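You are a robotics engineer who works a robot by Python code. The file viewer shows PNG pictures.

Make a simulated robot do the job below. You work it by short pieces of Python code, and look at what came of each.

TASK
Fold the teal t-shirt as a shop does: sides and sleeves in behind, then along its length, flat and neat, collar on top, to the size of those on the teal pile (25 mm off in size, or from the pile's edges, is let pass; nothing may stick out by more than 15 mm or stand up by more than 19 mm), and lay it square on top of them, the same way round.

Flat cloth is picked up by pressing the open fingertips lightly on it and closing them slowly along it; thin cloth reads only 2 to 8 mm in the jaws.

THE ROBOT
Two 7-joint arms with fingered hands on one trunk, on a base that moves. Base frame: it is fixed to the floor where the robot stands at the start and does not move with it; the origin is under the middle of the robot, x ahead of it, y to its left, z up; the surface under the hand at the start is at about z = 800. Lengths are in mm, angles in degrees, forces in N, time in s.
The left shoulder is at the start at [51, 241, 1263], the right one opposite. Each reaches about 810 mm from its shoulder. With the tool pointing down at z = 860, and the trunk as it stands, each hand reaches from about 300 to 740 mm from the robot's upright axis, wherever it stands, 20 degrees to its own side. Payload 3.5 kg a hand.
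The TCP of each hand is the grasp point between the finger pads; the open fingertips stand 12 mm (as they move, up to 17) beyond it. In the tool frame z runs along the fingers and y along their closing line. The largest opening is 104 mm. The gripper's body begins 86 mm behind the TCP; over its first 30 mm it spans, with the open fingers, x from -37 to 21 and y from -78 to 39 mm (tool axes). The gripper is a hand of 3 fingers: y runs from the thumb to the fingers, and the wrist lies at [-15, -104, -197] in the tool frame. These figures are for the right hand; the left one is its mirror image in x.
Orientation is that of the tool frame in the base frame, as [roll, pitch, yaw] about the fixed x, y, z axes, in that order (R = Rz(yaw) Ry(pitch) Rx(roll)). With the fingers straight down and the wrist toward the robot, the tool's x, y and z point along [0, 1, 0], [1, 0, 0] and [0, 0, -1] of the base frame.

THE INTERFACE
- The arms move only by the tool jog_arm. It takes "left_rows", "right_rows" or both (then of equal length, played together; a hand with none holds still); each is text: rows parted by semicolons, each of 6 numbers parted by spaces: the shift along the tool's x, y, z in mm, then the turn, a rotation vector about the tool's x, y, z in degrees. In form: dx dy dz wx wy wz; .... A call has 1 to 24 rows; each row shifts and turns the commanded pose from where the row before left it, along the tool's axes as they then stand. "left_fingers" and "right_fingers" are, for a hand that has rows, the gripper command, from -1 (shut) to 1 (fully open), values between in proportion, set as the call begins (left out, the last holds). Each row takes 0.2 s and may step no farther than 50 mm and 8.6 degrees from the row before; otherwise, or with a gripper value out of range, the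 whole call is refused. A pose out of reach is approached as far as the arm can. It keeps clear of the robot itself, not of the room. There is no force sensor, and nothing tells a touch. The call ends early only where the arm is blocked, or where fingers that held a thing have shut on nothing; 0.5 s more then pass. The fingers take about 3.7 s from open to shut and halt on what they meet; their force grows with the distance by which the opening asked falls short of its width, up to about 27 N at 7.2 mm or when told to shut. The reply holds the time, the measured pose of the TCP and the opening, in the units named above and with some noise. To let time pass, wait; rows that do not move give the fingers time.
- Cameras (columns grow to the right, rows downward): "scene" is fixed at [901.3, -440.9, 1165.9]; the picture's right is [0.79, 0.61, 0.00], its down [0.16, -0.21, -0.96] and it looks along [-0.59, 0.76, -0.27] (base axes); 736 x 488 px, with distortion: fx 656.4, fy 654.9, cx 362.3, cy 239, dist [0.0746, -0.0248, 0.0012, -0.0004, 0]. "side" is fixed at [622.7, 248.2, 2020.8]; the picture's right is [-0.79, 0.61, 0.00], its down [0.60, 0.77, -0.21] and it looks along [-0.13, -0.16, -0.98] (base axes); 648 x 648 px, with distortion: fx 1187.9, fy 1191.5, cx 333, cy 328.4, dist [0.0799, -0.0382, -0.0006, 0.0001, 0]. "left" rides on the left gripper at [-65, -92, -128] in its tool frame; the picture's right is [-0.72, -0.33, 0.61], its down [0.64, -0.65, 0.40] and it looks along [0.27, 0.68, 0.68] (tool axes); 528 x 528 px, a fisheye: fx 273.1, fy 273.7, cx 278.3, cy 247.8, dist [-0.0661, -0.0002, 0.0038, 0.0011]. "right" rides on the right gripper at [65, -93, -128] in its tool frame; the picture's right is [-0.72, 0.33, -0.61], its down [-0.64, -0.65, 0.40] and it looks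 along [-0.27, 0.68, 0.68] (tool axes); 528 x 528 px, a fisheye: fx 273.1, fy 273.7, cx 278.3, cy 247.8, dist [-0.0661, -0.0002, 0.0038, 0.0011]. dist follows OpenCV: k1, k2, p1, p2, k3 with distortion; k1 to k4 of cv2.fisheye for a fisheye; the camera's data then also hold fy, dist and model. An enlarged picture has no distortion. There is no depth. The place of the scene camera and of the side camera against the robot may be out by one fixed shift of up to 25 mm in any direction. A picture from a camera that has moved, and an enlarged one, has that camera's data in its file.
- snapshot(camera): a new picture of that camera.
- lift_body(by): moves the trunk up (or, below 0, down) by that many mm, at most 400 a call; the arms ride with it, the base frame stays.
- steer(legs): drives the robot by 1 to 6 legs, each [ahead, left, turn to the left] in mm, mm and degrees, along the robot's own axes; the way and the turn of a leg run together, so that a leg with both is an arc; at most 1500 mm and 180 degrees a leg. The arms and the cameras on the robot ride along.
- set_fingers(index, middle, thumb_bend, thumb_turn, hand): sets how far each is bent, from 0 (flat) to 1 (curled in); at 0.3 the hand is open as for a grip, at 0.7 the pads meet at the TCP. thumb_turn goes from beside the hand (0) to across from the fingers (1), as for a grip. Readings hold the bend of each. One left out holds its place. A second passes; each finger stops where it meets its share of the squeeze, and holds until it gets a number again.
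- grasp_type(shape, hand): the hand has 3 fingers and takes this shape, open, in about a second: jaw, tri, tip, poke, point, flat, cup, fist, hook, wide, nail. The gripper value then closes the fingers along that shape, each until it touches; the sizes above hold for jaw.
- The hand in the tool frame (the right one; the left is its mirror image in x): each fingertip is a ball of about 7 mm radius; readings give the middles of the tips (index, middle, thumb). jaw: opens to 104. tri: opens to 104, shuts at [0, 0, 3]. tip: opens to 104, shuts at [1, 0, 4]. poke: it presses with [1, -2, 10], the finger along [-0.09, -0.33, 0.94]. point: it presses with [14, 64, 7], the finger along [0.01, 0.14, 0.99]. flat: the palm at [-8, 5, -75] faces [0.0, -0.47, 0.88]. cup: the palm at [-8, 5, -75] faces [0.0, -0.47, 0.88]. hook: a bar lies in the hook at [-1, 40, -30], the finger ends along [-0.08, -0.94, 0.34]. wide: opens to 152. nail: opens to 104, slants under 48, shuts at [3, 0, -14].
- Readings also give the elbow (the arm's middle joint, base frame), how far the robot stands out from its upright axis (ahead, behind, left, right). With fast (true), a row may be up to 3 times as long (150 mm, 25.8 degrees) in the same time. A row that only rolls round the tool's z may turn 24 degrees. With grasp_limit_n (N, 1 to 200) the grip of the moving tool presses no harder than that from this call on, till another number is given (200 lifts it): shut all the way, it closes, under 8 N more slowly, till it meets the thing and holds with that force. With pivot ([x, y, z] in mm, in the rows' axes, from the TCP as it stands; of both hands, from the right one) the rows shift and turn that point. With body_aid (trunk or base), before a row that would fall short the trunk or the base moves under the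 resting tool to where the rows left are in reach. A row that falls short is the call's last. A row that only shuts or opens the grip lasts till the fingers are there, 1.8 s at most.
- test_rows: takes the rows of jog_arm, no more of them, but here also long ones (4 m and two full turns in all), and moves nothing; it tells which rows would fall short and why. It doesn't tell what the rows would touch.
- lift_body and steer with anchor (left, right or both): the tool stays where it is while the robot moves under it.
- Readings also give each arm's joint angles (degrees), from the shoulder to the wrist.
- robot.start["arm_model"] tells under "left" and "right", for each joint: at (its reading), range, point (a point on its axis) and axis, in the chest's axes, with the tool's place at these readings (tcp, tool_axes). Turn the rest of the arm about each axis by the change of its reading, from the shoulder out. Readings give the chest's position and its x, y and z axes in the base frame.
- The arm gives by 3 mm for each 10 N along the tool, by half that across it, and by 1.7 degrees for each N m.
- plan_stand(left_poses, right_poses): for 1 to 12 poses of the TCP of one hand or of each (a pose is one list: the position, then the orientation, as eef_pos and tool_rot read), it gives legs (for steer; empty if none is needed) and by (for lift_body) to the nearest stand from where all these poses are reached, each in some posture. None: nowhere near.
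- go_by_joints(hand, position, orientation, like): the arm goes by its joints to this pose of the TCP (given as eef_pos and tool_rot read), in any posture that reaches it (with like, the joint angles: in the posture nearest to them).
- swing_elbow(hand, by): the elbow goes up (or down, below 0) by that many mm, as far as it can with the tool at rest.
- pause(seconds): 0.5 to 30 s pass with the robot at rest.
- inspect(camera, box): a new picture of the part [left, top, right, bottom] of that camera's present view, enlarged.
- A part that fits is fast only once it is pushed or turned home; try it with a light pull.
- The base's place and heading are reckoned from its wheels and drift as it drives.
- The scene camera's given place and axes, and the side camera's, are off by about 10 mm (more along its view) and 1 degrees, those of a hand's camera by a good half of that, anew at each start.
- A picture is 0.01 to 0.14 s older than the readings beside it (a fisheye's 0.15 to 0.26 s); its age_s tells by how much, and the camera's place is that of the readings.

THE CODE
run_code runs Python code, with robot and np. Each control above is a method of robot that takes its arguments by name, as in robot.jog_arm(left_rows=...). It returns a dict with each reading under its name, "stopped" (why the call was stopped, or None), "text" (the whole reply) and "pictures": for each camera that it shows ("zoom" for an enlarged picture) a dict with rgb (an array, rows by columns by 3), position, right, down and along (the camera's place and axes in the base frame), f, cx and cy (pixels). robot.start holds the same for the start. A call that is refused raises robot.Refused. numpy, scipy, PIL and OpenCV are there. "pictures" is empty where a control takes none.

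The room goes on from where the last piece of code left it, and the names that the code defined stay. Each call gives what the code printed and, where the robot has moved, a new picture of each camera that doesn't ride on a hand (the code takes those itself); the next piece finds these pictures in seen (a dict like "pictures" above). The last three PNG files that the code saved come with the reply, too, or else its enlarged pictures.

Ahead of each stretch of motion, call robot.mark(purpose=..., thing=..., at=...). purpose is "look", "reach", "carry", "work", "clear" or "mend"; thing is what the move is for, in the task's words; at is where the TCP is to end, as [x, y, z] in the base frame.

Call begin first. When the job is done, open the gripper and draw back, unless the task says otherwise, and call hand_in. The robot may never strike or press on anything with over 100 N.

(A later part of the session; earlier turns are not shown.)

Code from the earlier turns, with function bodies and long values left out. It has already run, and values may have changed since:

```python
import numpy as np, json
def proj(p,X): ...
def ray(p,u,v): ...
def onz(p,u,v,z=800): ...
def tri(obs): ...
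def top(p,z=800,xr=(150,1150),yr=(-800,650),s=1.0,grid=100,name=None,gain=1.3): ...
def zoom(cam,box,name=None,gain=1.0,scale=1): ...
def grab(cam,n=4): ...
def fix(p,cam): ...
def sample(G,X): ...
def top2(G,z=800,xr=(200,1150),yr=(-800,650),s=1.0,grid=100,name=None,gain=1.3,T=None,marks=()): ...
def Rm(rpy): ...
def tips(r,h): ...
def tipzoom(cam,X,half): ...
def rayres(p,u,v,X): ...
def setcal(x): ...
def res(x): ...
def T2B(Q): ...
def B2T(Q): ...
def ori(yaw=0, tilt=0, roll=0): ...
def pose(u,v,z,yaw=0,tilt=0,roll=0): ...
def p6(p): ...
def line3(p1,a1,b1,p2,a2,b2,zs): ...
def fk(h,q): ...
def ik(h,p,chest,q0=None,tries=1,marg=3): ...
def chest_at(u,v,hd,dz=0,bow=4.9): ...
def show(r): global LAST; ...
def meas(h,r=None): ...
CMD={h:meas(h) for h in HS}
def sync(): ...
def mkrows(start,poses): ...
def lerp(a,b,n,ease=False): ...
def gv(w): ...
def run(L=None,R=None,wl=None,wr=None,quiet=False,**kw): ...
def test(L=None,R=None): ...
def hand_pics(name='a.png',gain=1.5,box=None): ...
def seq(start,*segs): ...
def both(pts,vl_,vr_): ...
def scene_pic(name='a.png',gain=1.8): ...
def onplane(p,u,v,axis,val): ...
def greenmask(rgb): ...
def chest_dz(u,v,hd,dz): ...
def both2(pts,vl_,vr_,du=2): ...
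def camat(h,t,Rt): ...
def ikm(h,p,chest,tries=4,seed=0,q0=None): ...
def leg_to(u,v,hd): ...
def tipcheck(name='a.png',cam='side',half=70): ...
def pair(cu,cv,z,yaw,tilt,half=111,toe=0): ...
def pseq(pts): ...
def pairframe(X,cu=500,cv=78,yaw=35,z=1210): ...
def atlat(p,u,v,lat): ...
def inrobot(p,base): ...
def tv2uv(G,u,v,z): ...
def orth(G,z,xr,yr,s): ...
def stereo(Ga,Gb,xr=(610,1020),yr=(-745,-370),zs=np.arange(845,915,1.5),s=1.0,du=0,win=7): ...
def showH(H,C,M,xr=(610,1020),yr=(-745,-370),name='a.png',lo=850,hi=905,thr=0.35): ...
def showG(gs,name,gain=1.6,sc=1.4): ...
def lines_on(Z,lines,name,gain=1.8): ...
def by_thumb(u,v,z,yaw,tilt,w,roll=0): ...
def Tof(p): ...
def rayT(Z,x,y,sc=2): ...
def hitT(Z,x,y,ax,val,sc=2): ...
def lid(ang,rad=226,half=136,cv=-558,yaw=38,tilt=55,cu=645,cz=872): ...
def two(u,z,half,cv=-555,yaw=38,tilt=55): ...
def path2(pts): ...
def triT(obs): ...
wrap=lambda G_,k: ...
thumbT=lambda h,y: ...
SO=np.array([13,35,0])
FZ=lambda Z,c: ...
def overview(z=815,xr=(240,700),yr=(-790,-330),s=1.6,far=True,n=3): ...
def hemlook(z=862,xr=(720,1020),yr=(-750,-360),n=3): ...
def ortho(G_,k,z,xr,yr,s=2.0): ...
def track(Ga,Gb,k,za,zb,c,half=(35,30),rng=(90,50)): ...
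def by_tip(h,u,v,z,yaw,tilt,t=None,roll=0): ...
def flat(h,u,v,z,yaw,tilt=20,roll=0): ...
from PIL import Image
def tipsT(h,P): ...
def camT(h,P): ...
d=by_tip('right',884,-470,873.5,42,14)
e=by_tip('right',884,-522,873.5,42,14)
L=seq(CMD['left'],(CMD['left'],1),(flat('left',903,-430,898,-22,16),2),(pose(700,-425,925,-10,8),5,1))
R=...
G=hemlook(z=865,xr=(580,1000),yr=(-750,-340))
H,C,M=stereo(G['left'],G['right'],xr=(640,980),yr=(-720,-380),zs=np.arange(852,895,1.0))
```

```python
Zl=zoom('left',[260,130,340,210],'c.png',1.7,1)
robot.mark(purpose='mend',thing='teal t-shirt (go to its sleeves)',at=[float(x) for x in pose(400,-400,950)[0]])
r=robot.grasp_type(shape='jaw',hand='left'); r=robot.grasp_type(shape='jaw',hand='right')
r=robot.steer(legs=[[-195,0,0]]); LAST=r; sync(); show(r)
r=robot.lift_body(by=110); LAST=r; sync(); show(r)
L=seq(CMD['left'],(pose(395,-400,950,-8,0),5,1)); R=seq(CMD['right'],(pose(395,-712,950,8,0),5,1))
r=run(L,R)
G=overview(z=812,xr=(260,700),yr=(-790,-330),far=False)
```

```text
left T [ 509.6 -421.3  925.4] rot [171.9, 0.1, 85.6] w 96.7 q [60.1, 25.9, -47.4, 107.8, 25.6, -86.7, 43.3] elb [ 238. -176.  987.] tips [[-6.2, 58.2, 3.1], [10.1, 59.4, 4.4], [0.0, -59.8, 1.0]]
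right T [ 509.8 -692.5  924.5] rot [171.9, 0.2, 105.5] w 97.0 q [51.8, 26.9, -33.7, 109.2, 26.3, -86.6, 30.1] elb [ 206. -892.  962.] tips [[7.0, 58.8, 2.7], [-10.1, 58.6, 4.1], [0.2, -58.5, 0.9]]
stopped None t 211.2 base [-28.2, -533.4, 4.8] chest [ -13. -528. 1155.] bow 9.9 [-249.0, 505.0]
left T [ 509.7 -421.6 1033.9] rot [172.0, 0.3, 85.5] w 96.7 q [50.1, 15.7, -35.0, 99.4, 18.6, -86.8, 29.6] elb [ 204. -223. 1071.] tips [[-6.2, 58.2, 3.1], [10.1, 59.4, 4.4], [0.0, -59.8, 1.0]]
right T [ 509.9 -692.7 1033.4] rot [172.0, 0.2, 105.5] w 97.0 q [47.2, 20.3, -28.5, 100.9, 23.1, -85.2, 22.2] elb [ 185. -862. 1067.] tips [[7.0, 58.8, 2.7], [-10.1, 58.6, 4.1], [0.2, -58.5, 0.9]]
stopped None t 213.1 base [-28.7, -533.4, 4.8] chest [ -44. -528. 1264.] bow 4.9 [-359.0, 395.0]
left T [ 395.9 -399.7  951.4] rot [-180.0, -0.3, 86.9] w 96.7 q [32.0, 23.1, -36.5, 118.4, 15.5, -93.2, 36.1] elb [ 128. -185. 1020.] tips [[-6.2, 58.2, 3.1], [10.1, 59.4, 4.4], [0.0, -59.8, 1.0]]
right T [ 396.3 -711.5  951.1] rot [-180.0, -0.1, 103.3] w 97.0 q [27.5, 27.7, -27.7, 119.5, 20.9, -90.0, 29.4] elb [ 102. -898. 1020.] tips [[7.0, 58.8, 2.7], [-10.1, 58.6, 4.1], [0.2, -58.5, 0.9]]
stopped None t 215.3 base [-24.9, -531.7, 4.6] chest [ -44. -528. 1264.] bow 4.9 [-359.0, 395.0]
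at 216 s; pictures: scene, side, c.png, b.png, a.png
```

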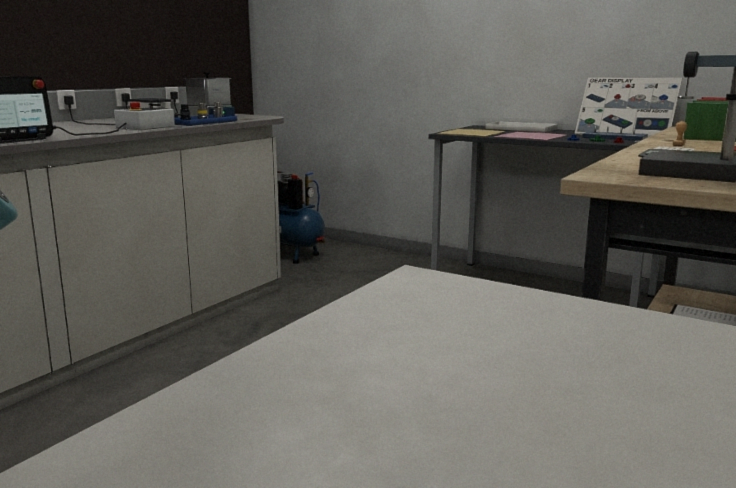

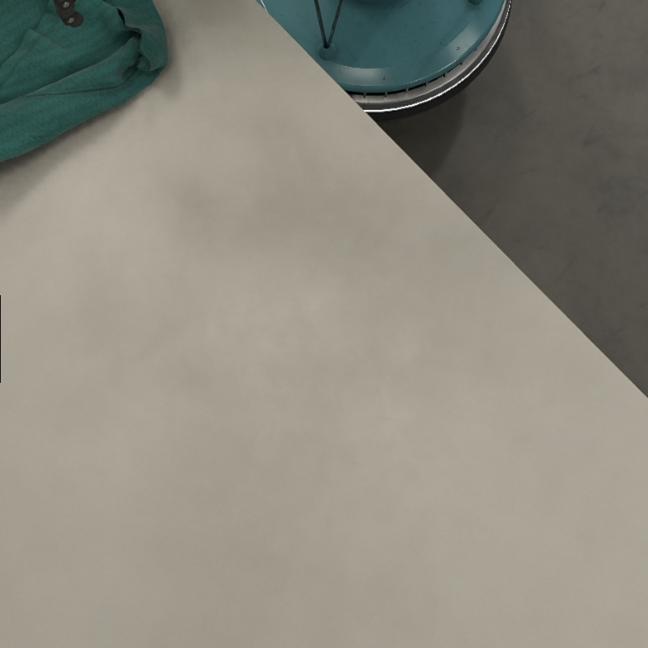

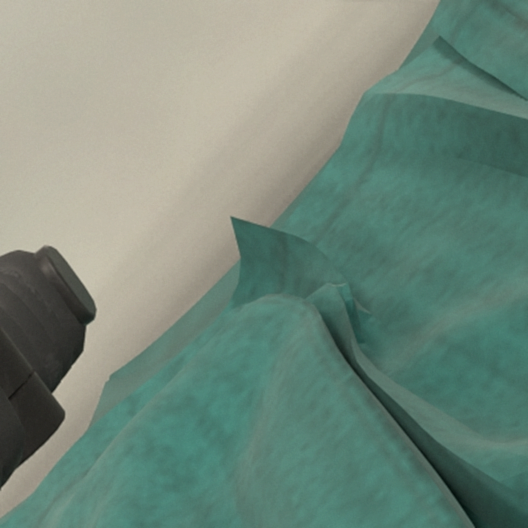

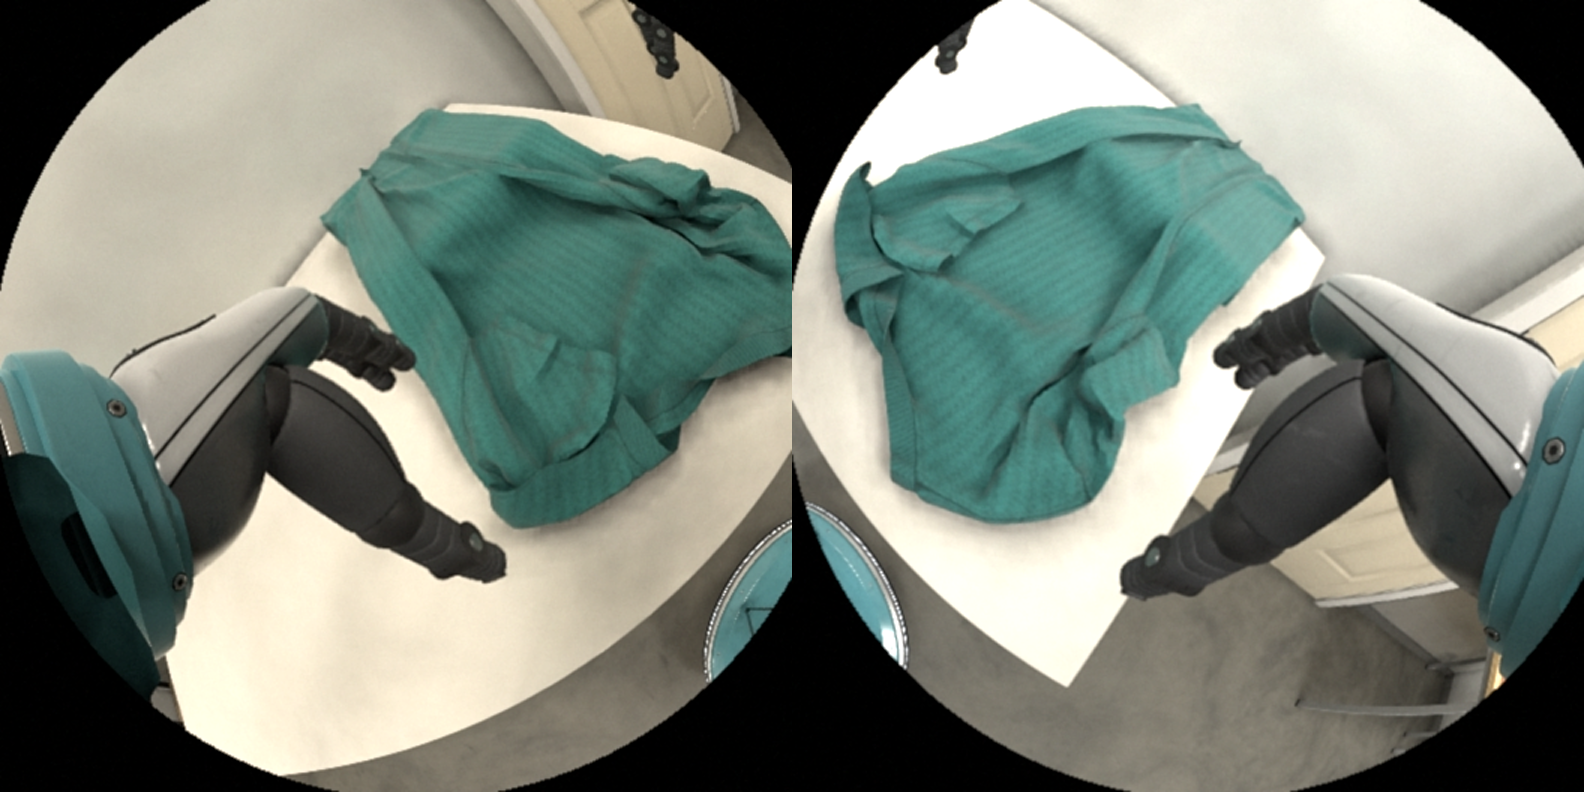

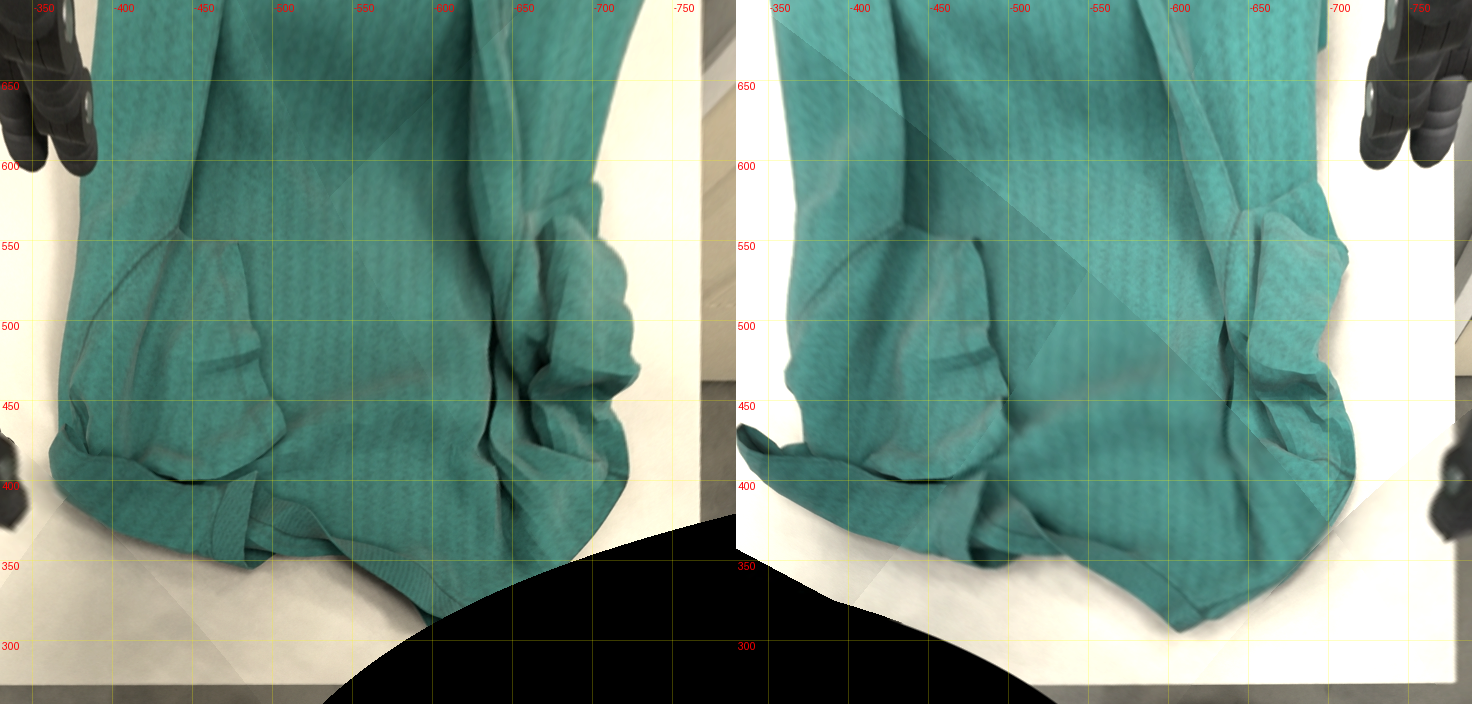

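```python
GO=G
ZL=zoom('left',[270,180,470,380],'a.png',1.8,2)
ZR=zoom('right',[70,170,270,370],'b.png',1.8,2)
Image.fromarray(np.hstack([np.array(top2(G['left'],z=812,xr=(290,640),yr=(-560,-330),s=3,grid=50,T=T2B,gain=1.9)),np.array(top2(G['right'],z=812,xr=(290,640),yr=(-780,-560),s=3,grid=50,T=T2B,gain=1.7))])).save('c.png')
```

```text
at 218 s; pictures: a.png, b.png, c.png
```

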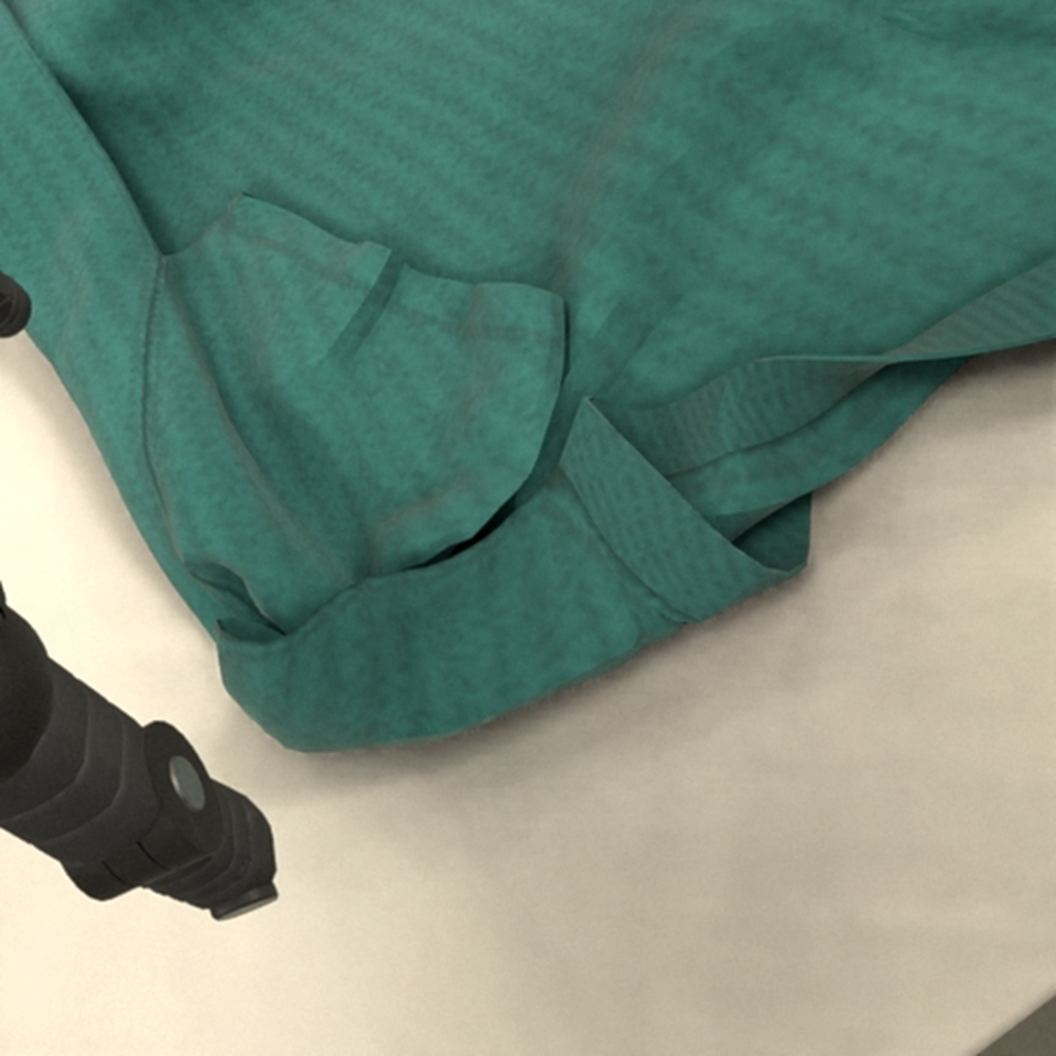

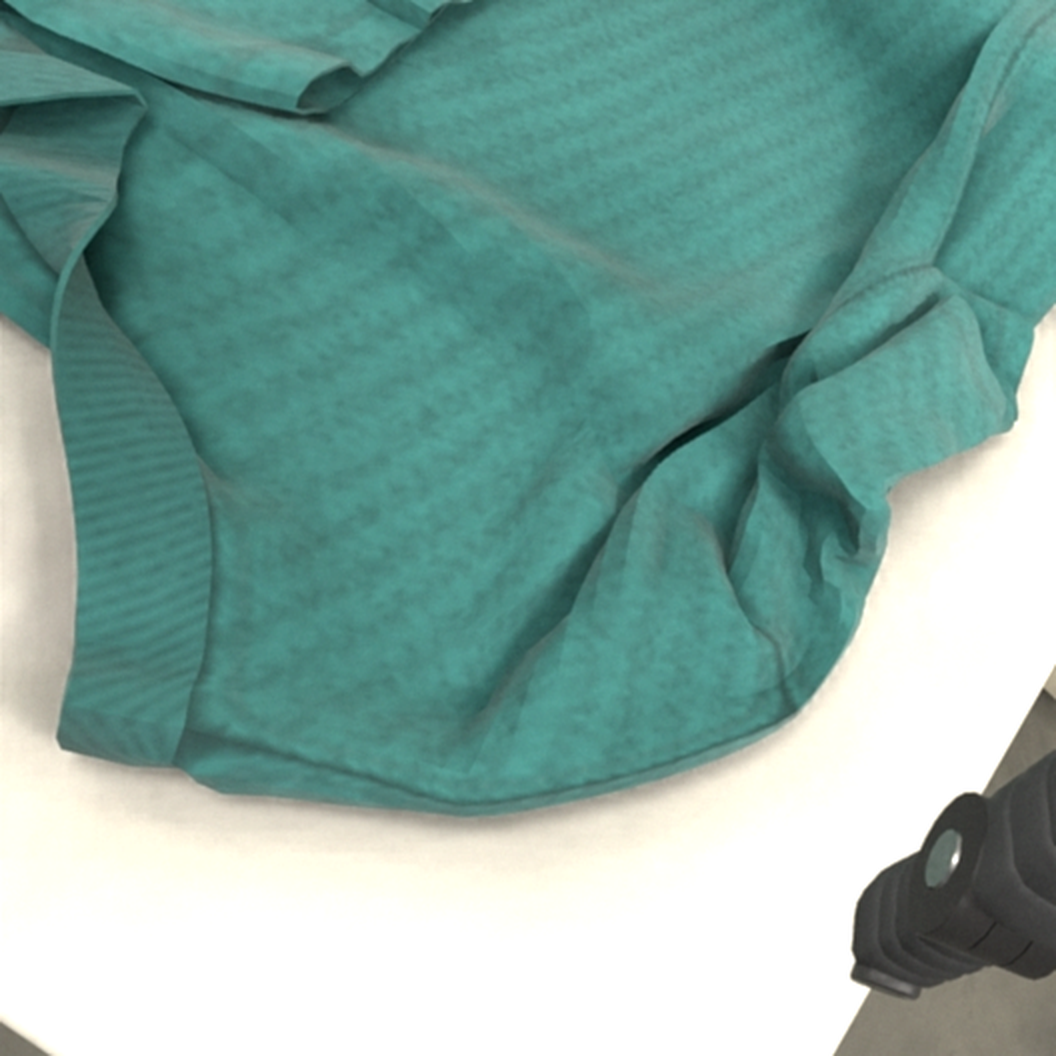

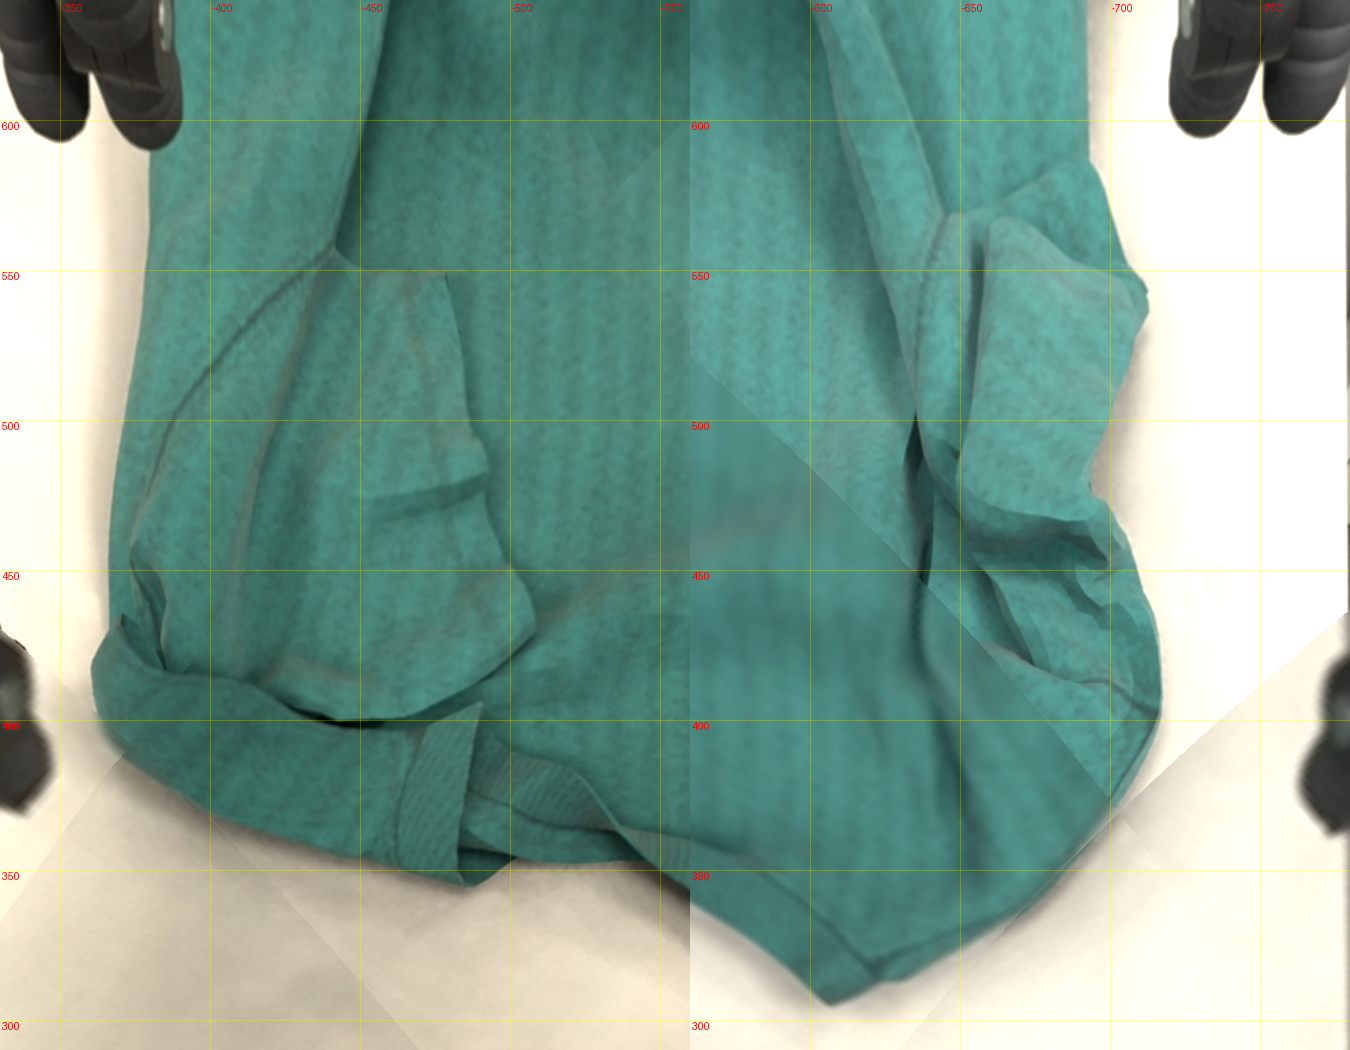

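```python
H,C,M=stereo(G['left'],G['right'],xr=(300,680),yr=(-730,-350),zs=np.arange(798,880,1.0),win=5)
showH(H,C,M,xr=(300,680),yr=(-730,-350),name='c.png',lo=798,hi=860)
ZL2=zoom('right',[10,90,180,260],'a.png',1.6,2)
ZR2=zoom('left',[380,70,528,218],'b.png',1.8,2)
```

```text
at 221 s; pictures: c.png, a.png, b.png
```

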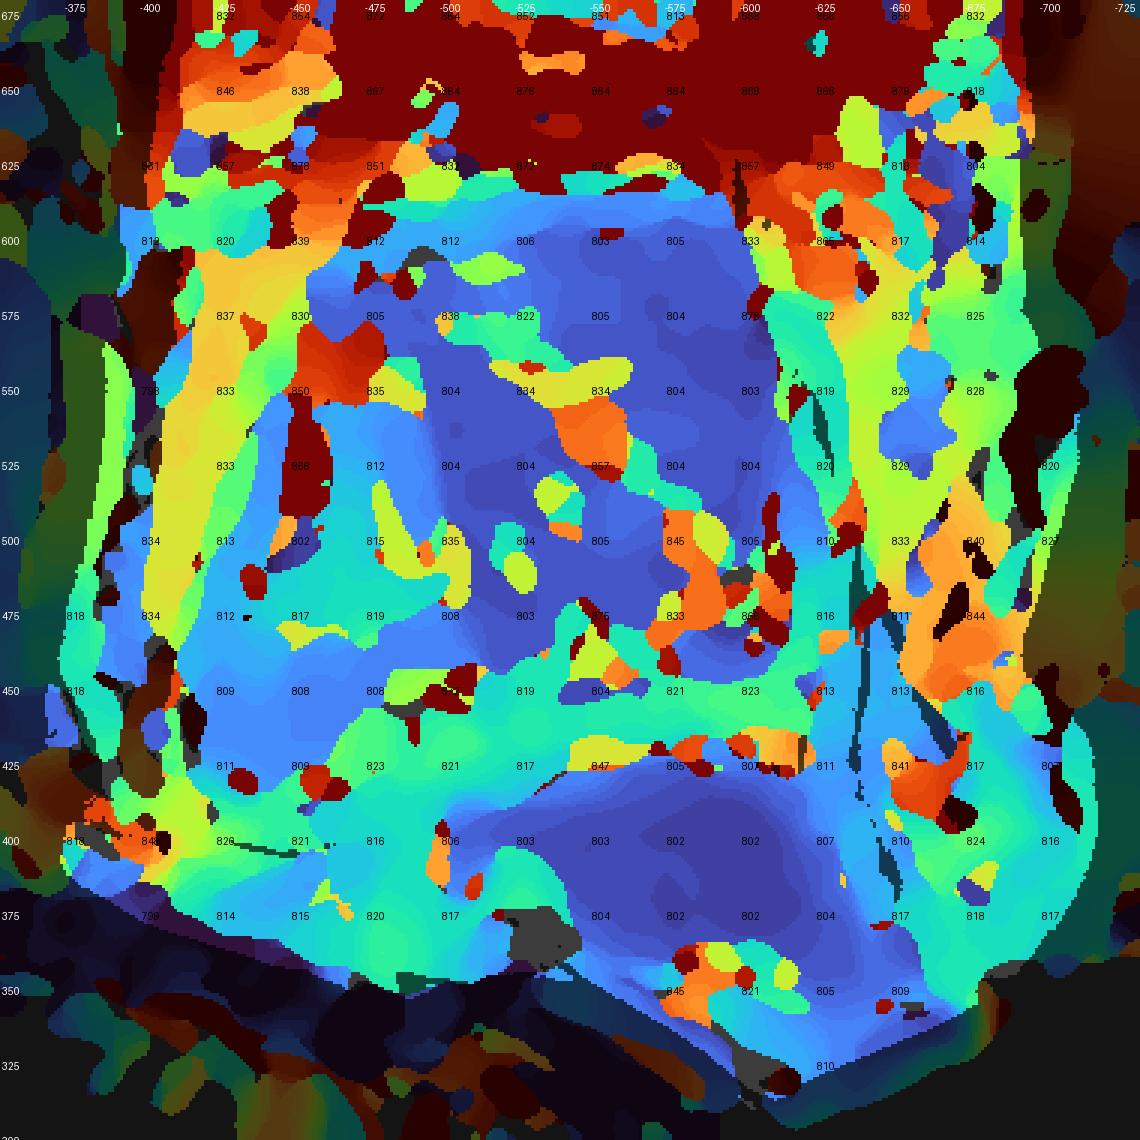

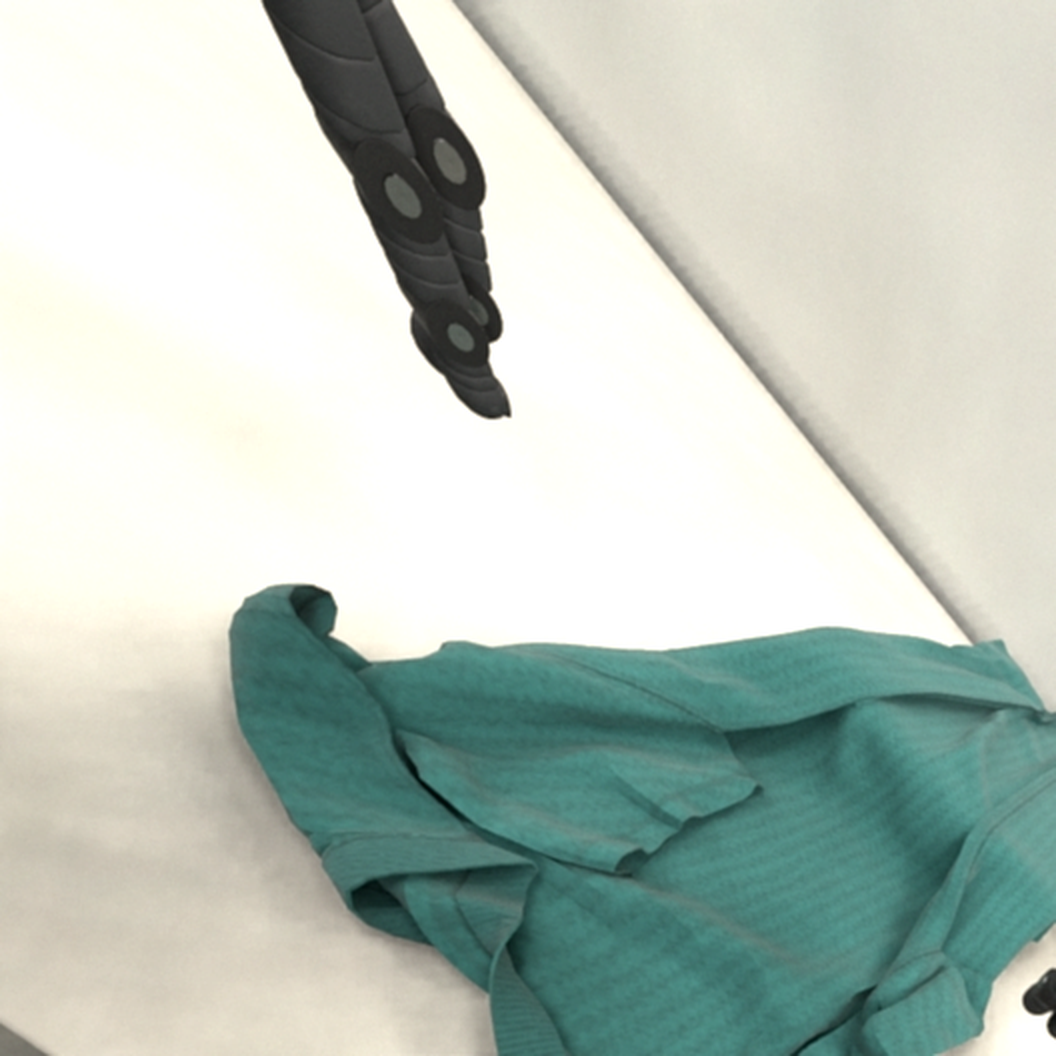

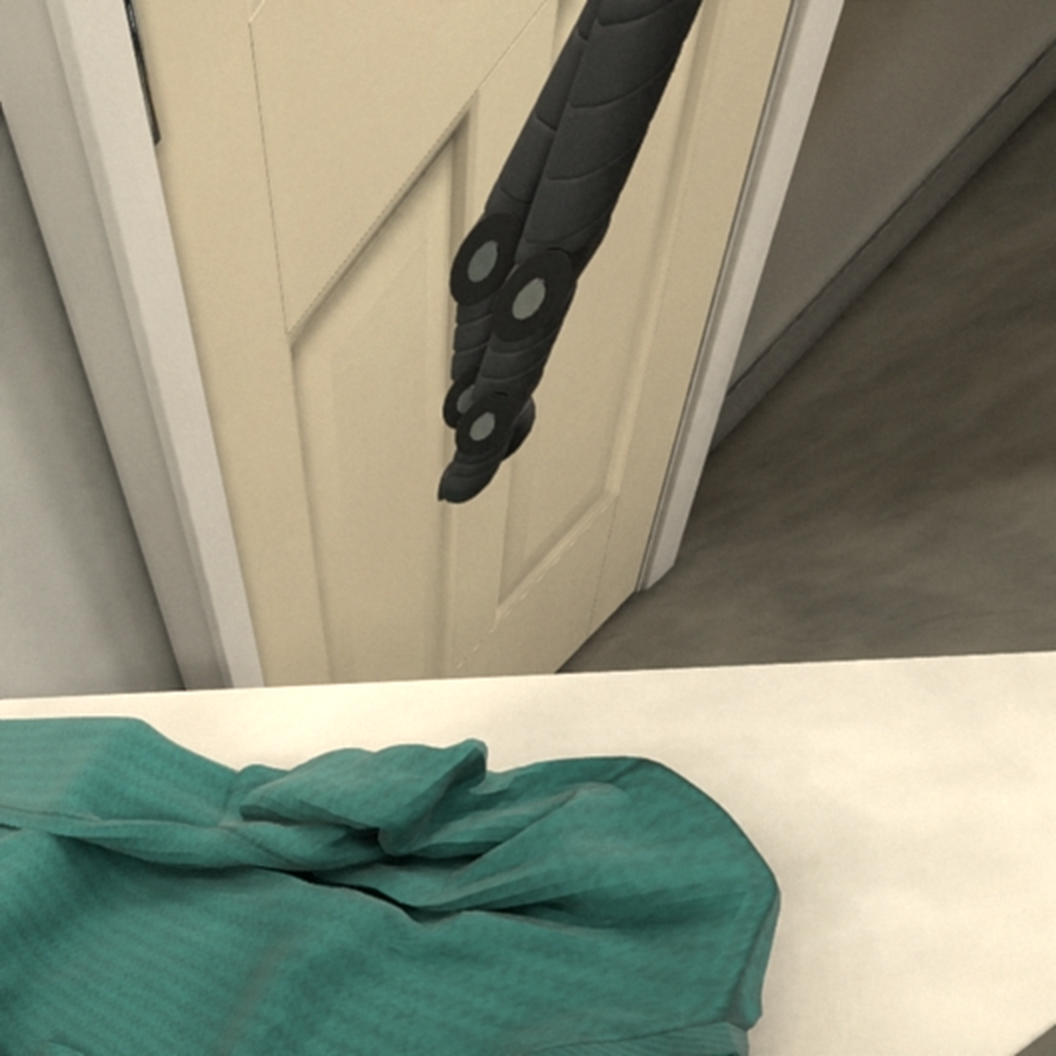

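```python
for n,a,b in [('collar tip',(588,398),(537,863)),('cuff up',(565,297),(643,853)),('cuff low',(243,193),(762,788)),('armpit',(163,258),(722,733)),('notch',(405,263),(682,823)),('rib seam',(560,465),(492,843)),('peak',(218,620),(322,590)),('rib seam fold',(705,622),(323,853))]:
    print(n,triT([(ZL,*a,2),(ZL2,*b,2)]))
for n,a,b in [('R armpit',(935,267),(225,822)),('R a',(885,505),(478,742)),('R b',(790,420),(385,848)),('R c',(965,298),(243,812)),('R low',(1033,327),(245,767)),('R sh',(797,708),(645,758))]:
    print(n,triT([(ZR,*a,2),(ZR2,*b,2)]))
```

```text
collar tip (array([ 404., -491.,  816.]), [2.7, 2.7])
cuff up (array([ 433., -508.,  823.]), [5.6, 5.6])
cuff low (array([ 548., -479.,  809.]), [0.8, 0.8])
armpit (array([ 545., -443.,  820.]), [0.5, 0.5])
notch (array([ 475., -492.,  815.]), [0.3, 0.3])
rib seam (array([ 398., -474.,  813.]), [2.7, 2.7])
peak (array([ 407., -390.,  859.]), [3.4, 3.4])
rib seam fold (array([ 350., -467.,  819.]), [2.7, 2.7])
R armpit (array([ 551., -646.,  825.]), [0.2, 0.2])
R a (array([ 450., -691.,  842.]), [0.2, 0.2])
R b (array([ 462., -653.,  818.]), [0.6, 0.6])
R c (array([ 557., -662.,  817.]), [2.4, 2.4])
R low (array([ 577., -690.,  818.]), [0.7, 0.7])
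R sh (array([ 404., -715.,  812.]), [3.1, 3.1])
at 221 s; pictures: none, as the robot has not moved
```

```python
Z1=zoom('left',[300,285,380,365],'a.png',2.0,2)
Z2=zoom('right',[30,95,100,165],'b.png',1.9,2)
Z3=zoom('side',[40,0,190,130],'c.png',2.2,1)
```

```text
at 224 s; pictures: a.png, b.png, c.png
```

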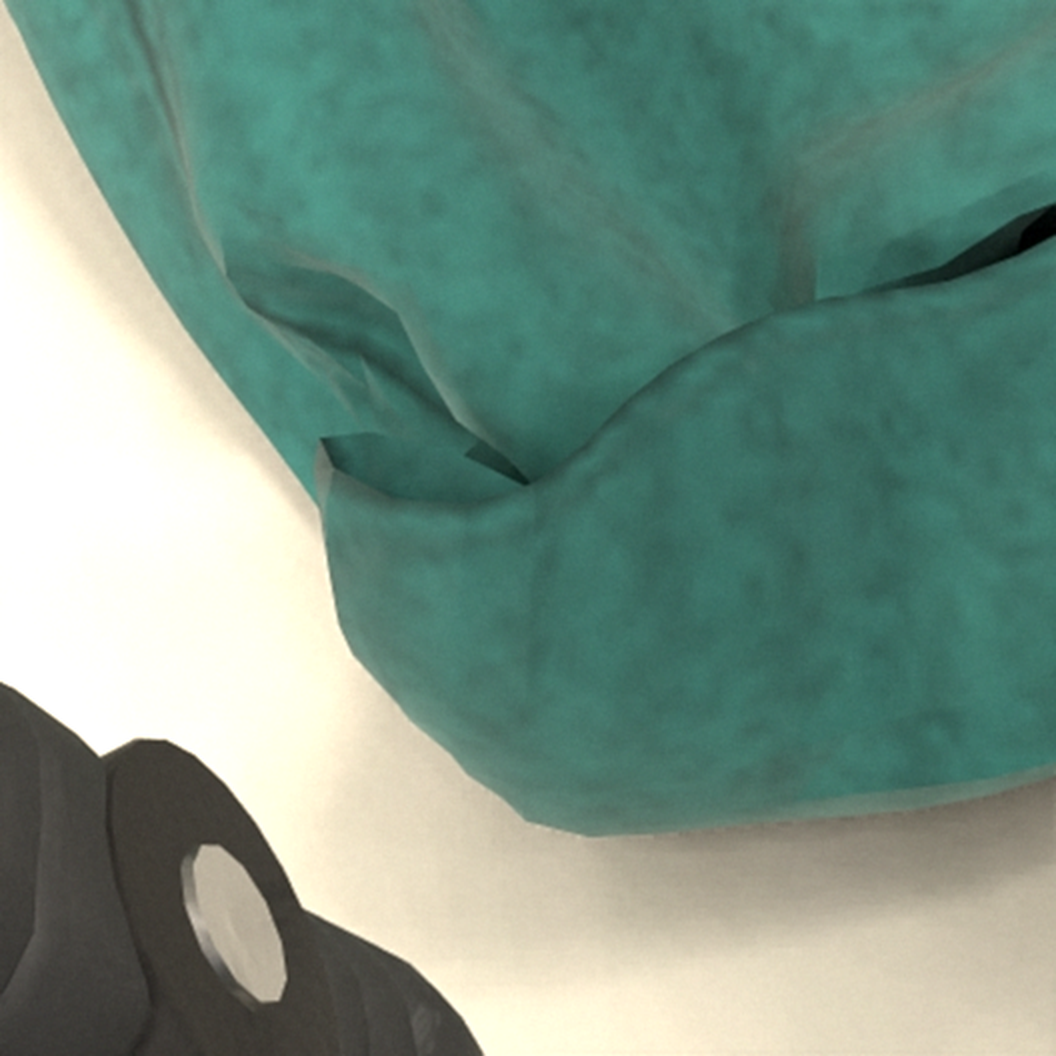

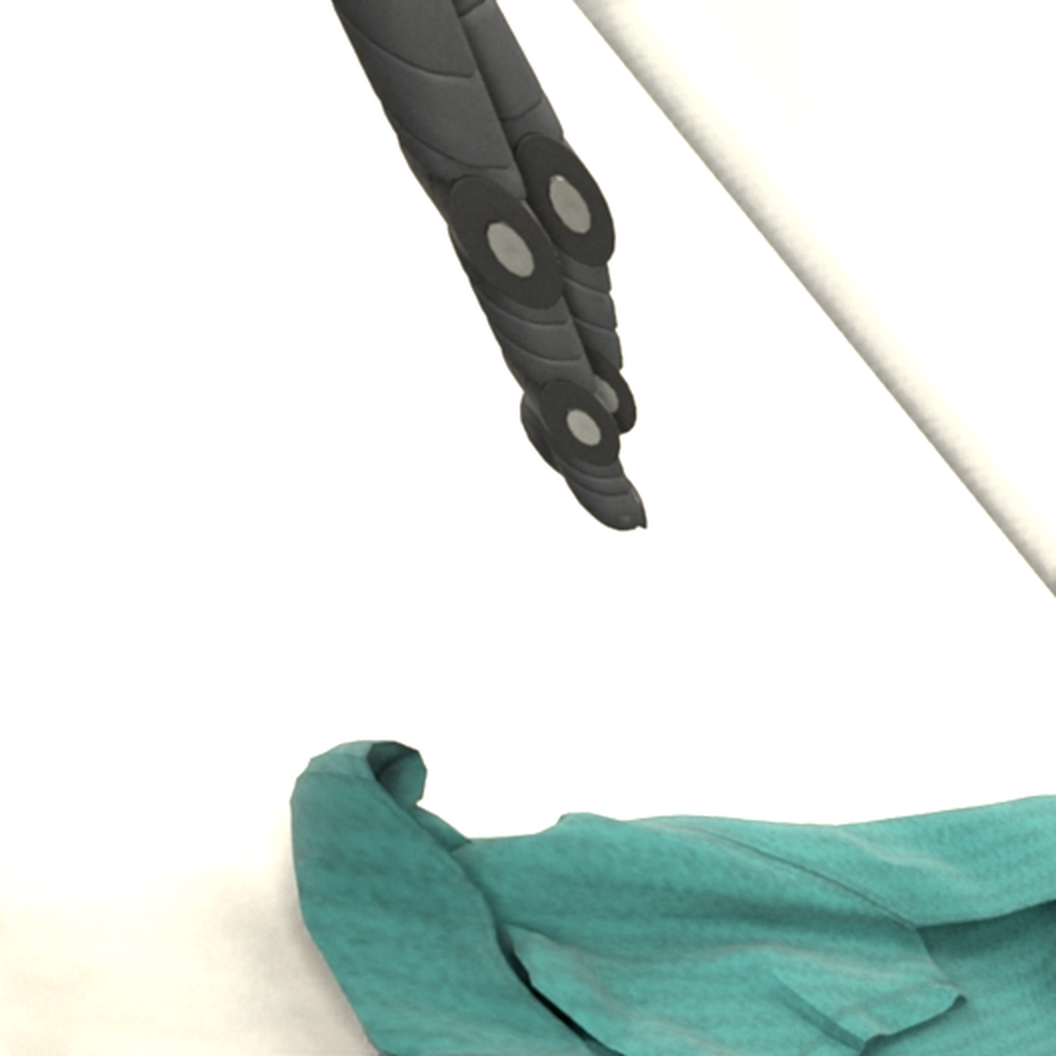

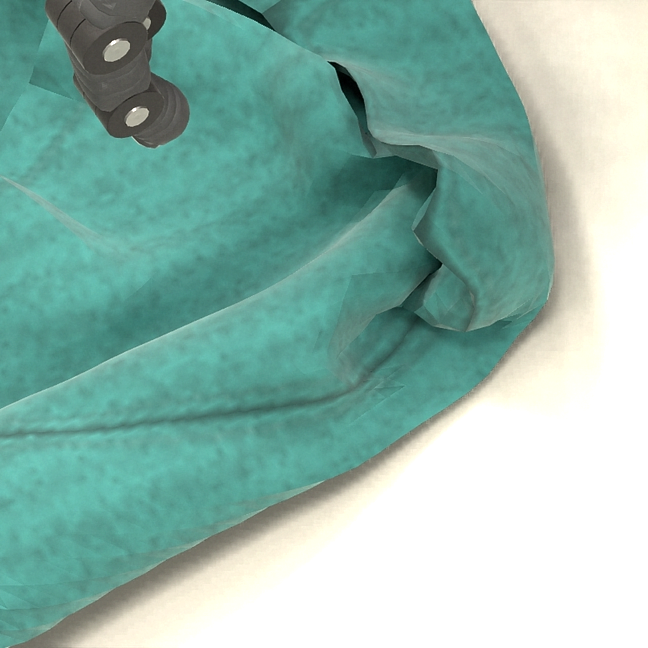

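```python
for n,a,b in [('p1',(530,487),(338,778)),('p1b',(530,487),(372,790)),('p2',(325,440),(372,745)),('p2b',(325,440),(420,750)),('p3',(735,330),(462,865)),('p3b',(735,330),(492,915)),('p4',(600,430),(400,812)),('p5',(226,270),(565,815))]:
    print(n,triT([(Z1,*a,2),(Z2,*b,2)]))
# side camera rays for comparison
for n,(x,y),z in [('s1',(437,195),850),('s2',(415,230),855),('s3',(470,330),855),('s4',(370,140),825)]:
    print(n,hitT(Z3,x,y,2,z,1)-np.array(SO))
```

```text
p1 (array([ 389., -402.,  860.]), [6.2, 6.2])
p1b (array([ 394., -400.,  854.]), [4.5, 4.5])
p2 (array([ 402., -392.,  862.]), [6.5, 6.5])
p2b (array([ 409., -390.,  857.]), [2.4, 2.4])
p3 (array([ 397., -419.,  846.]), [2.6, 2.6])
p3b (array([ 404., -417.,  825.]), [5.3, 5.3])
p4 (array([ 394., -407.,  853.]), [3.8, 3.8])
p5 (array([ 443., -384.,  831.]), [2.0, 2.0])
s1 [ 397. -388.  850.]
s2 [ 408. -382.  855.]
s3 [ 416. -353.  855.]
s4 [ 395. -422.  825.]
at 224 s; pictures: none, as the robot has not moved
```

```python
g=pose(398,-405,844,-8,0)
robot.mark(purpose='mend',thing='teal t-shirt (turned-back left shoulder)',at=[float(x) for x in g[0]])
L=seq(CMD['left'],(pose(398,-405,880,-8,0),5),(g,4,1))
r=run(L,None,wl=46)
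Z1=zoom('left',[220,230,420,430],'a.png',1.8,2)
Z2=zoom('right',[20,90,150,220],'b.png',1.7,2)
```

```text
left T [ 398.7 -404.4  845.7] rot [-180.0, -0.3, 86.9] w 45.6 q [23.7, 22.3, -40.4, 105.4, 7.7, -74.3, 36.8] elb [  91. -191.  999.] tips [[-5.1, 29.3, 4.3], [11.3, 29.9, 4.1], [0.1, -31.2, 3.3]]
right T [ 395.8 -711.3  951.2] rot [179.9, -0.1, 103.3] w 97.0 q [27.5, 27.7, -27.8, 119.7, 20.8, -90.0, 29.4] elb [ 101. -898. 1020.] tips [[7.0, 58.8, 2.7], [-10.1, 58.6, 4.1], [0.2, -58.5, 0.9]]
stopped None t 225.7 base [-24.9, -531.7, 4.6] chest [ -44. -528. 1264.] bow 4.9 [-359.0, 395.0]
at 226 s; pictures: scene, side, a.png, b.png
```

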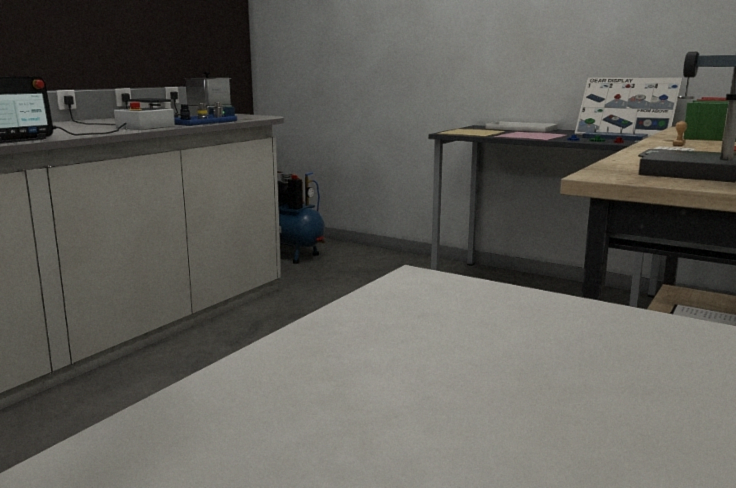

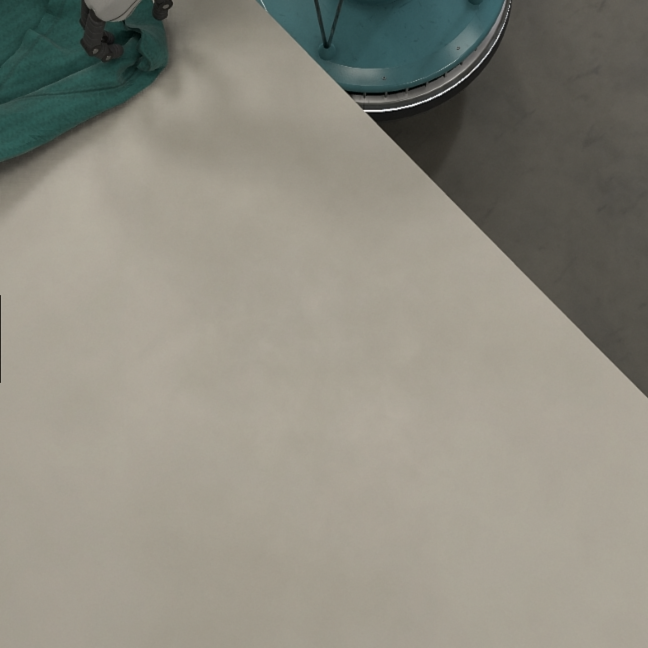

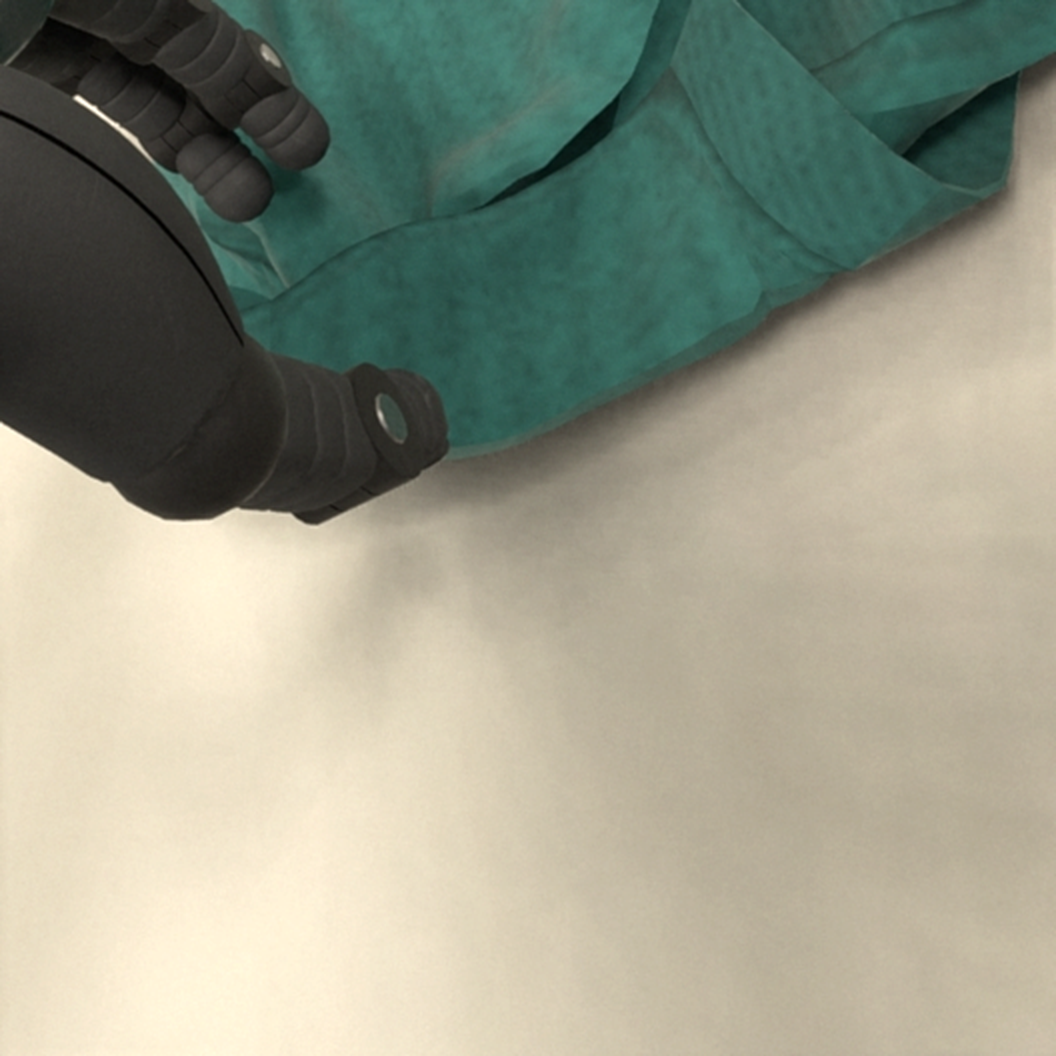

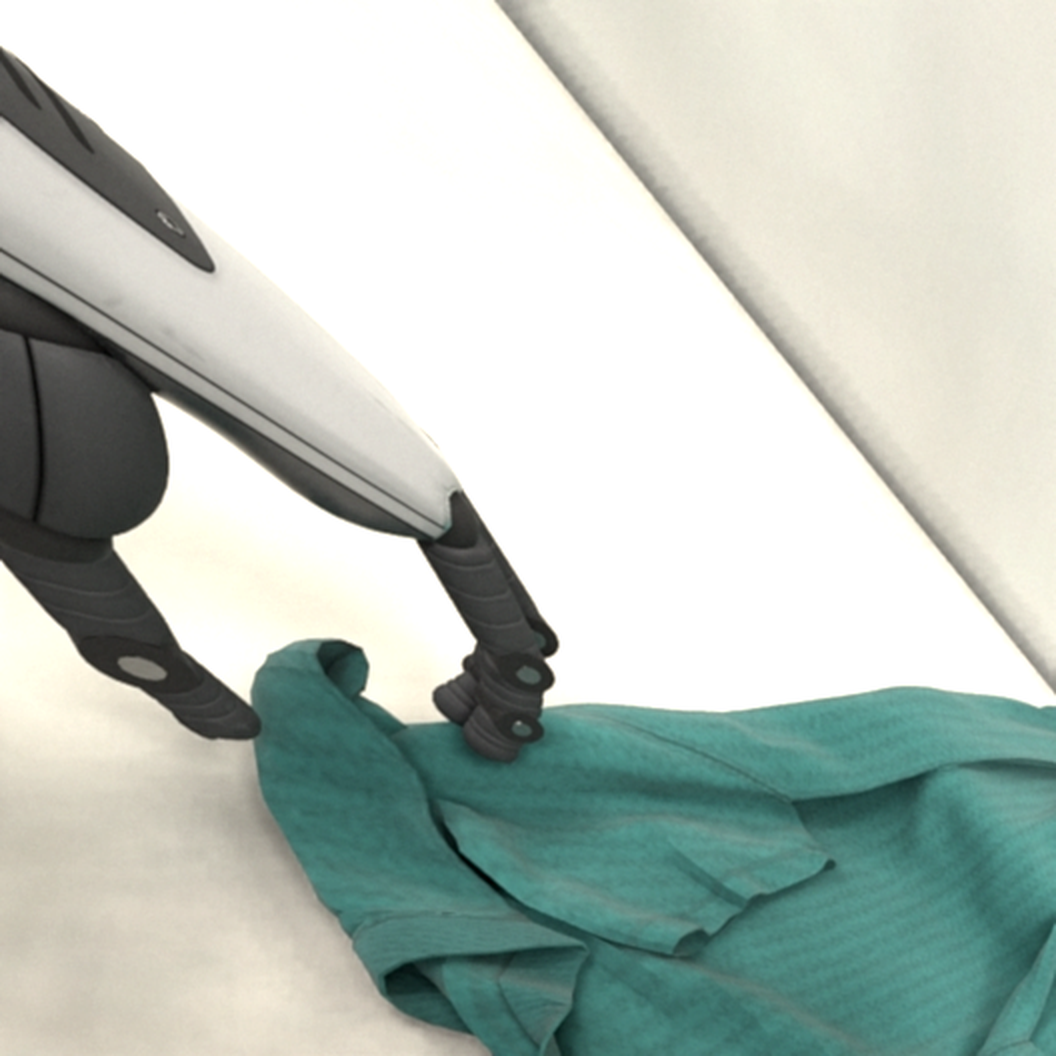

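```python
g=pose(397,-405,841,-8,0)
r=run(seq(CMD['left'],(g,8)),None,wl=0,quiet=True)
print(r['left_gripper_width'])
robot.mark(purpose='mend',thing='teal t-shirt (open the left shoulder)',at=[float(x) for x in pose(328,-380,850)[0]])
L=seq(CMD['left'],(pose(388,-398,875,-8,0),2),(pose(360,-388,890,-8,0),2),(pose(335,-382,872,-8,0),2),(pose(326,-380,850,-8,0),2))
r=run(L,None)
ps=hand_pics('a.png',1.6)
Z2=zoom('right',[0,90,200,290],'b.png',1.7,2)
```

```text
0.0
left T [ 327.4 -379.2  850.9] rot [179.9, -0.3, 86.9] w 0.0 q [12.8, 30.9, -39.5, 121.5, 5.2, -77.0, 41.1] elb [  38. -149. 1000.] tips [[-6.0, -1.7, 3.4], [12.8, 4.2, 5.4], [3.1, -5.1, 3.0]]
right T [ 395.9 -711.3  951.2] rot [179.9, -0.1, 103.3] w 97.0 q [27.5, 27.7, -27.8, 119.7, 20.8, -90.0, 29.4] elb [ 101. -898. 1020.] tips [[7.0, 58.8, 2.7], [-10.1, 58.6, 4.1], [0.2, -58.5, 0.9]]
stopped None t 234.3 base [-24.9, -531.7, 4.6] chest [ -44. -528. 1264.] bow 4.9 [-359.0, 395.0]
at 235 s; pictures: scene, side, a.png, b.png
```

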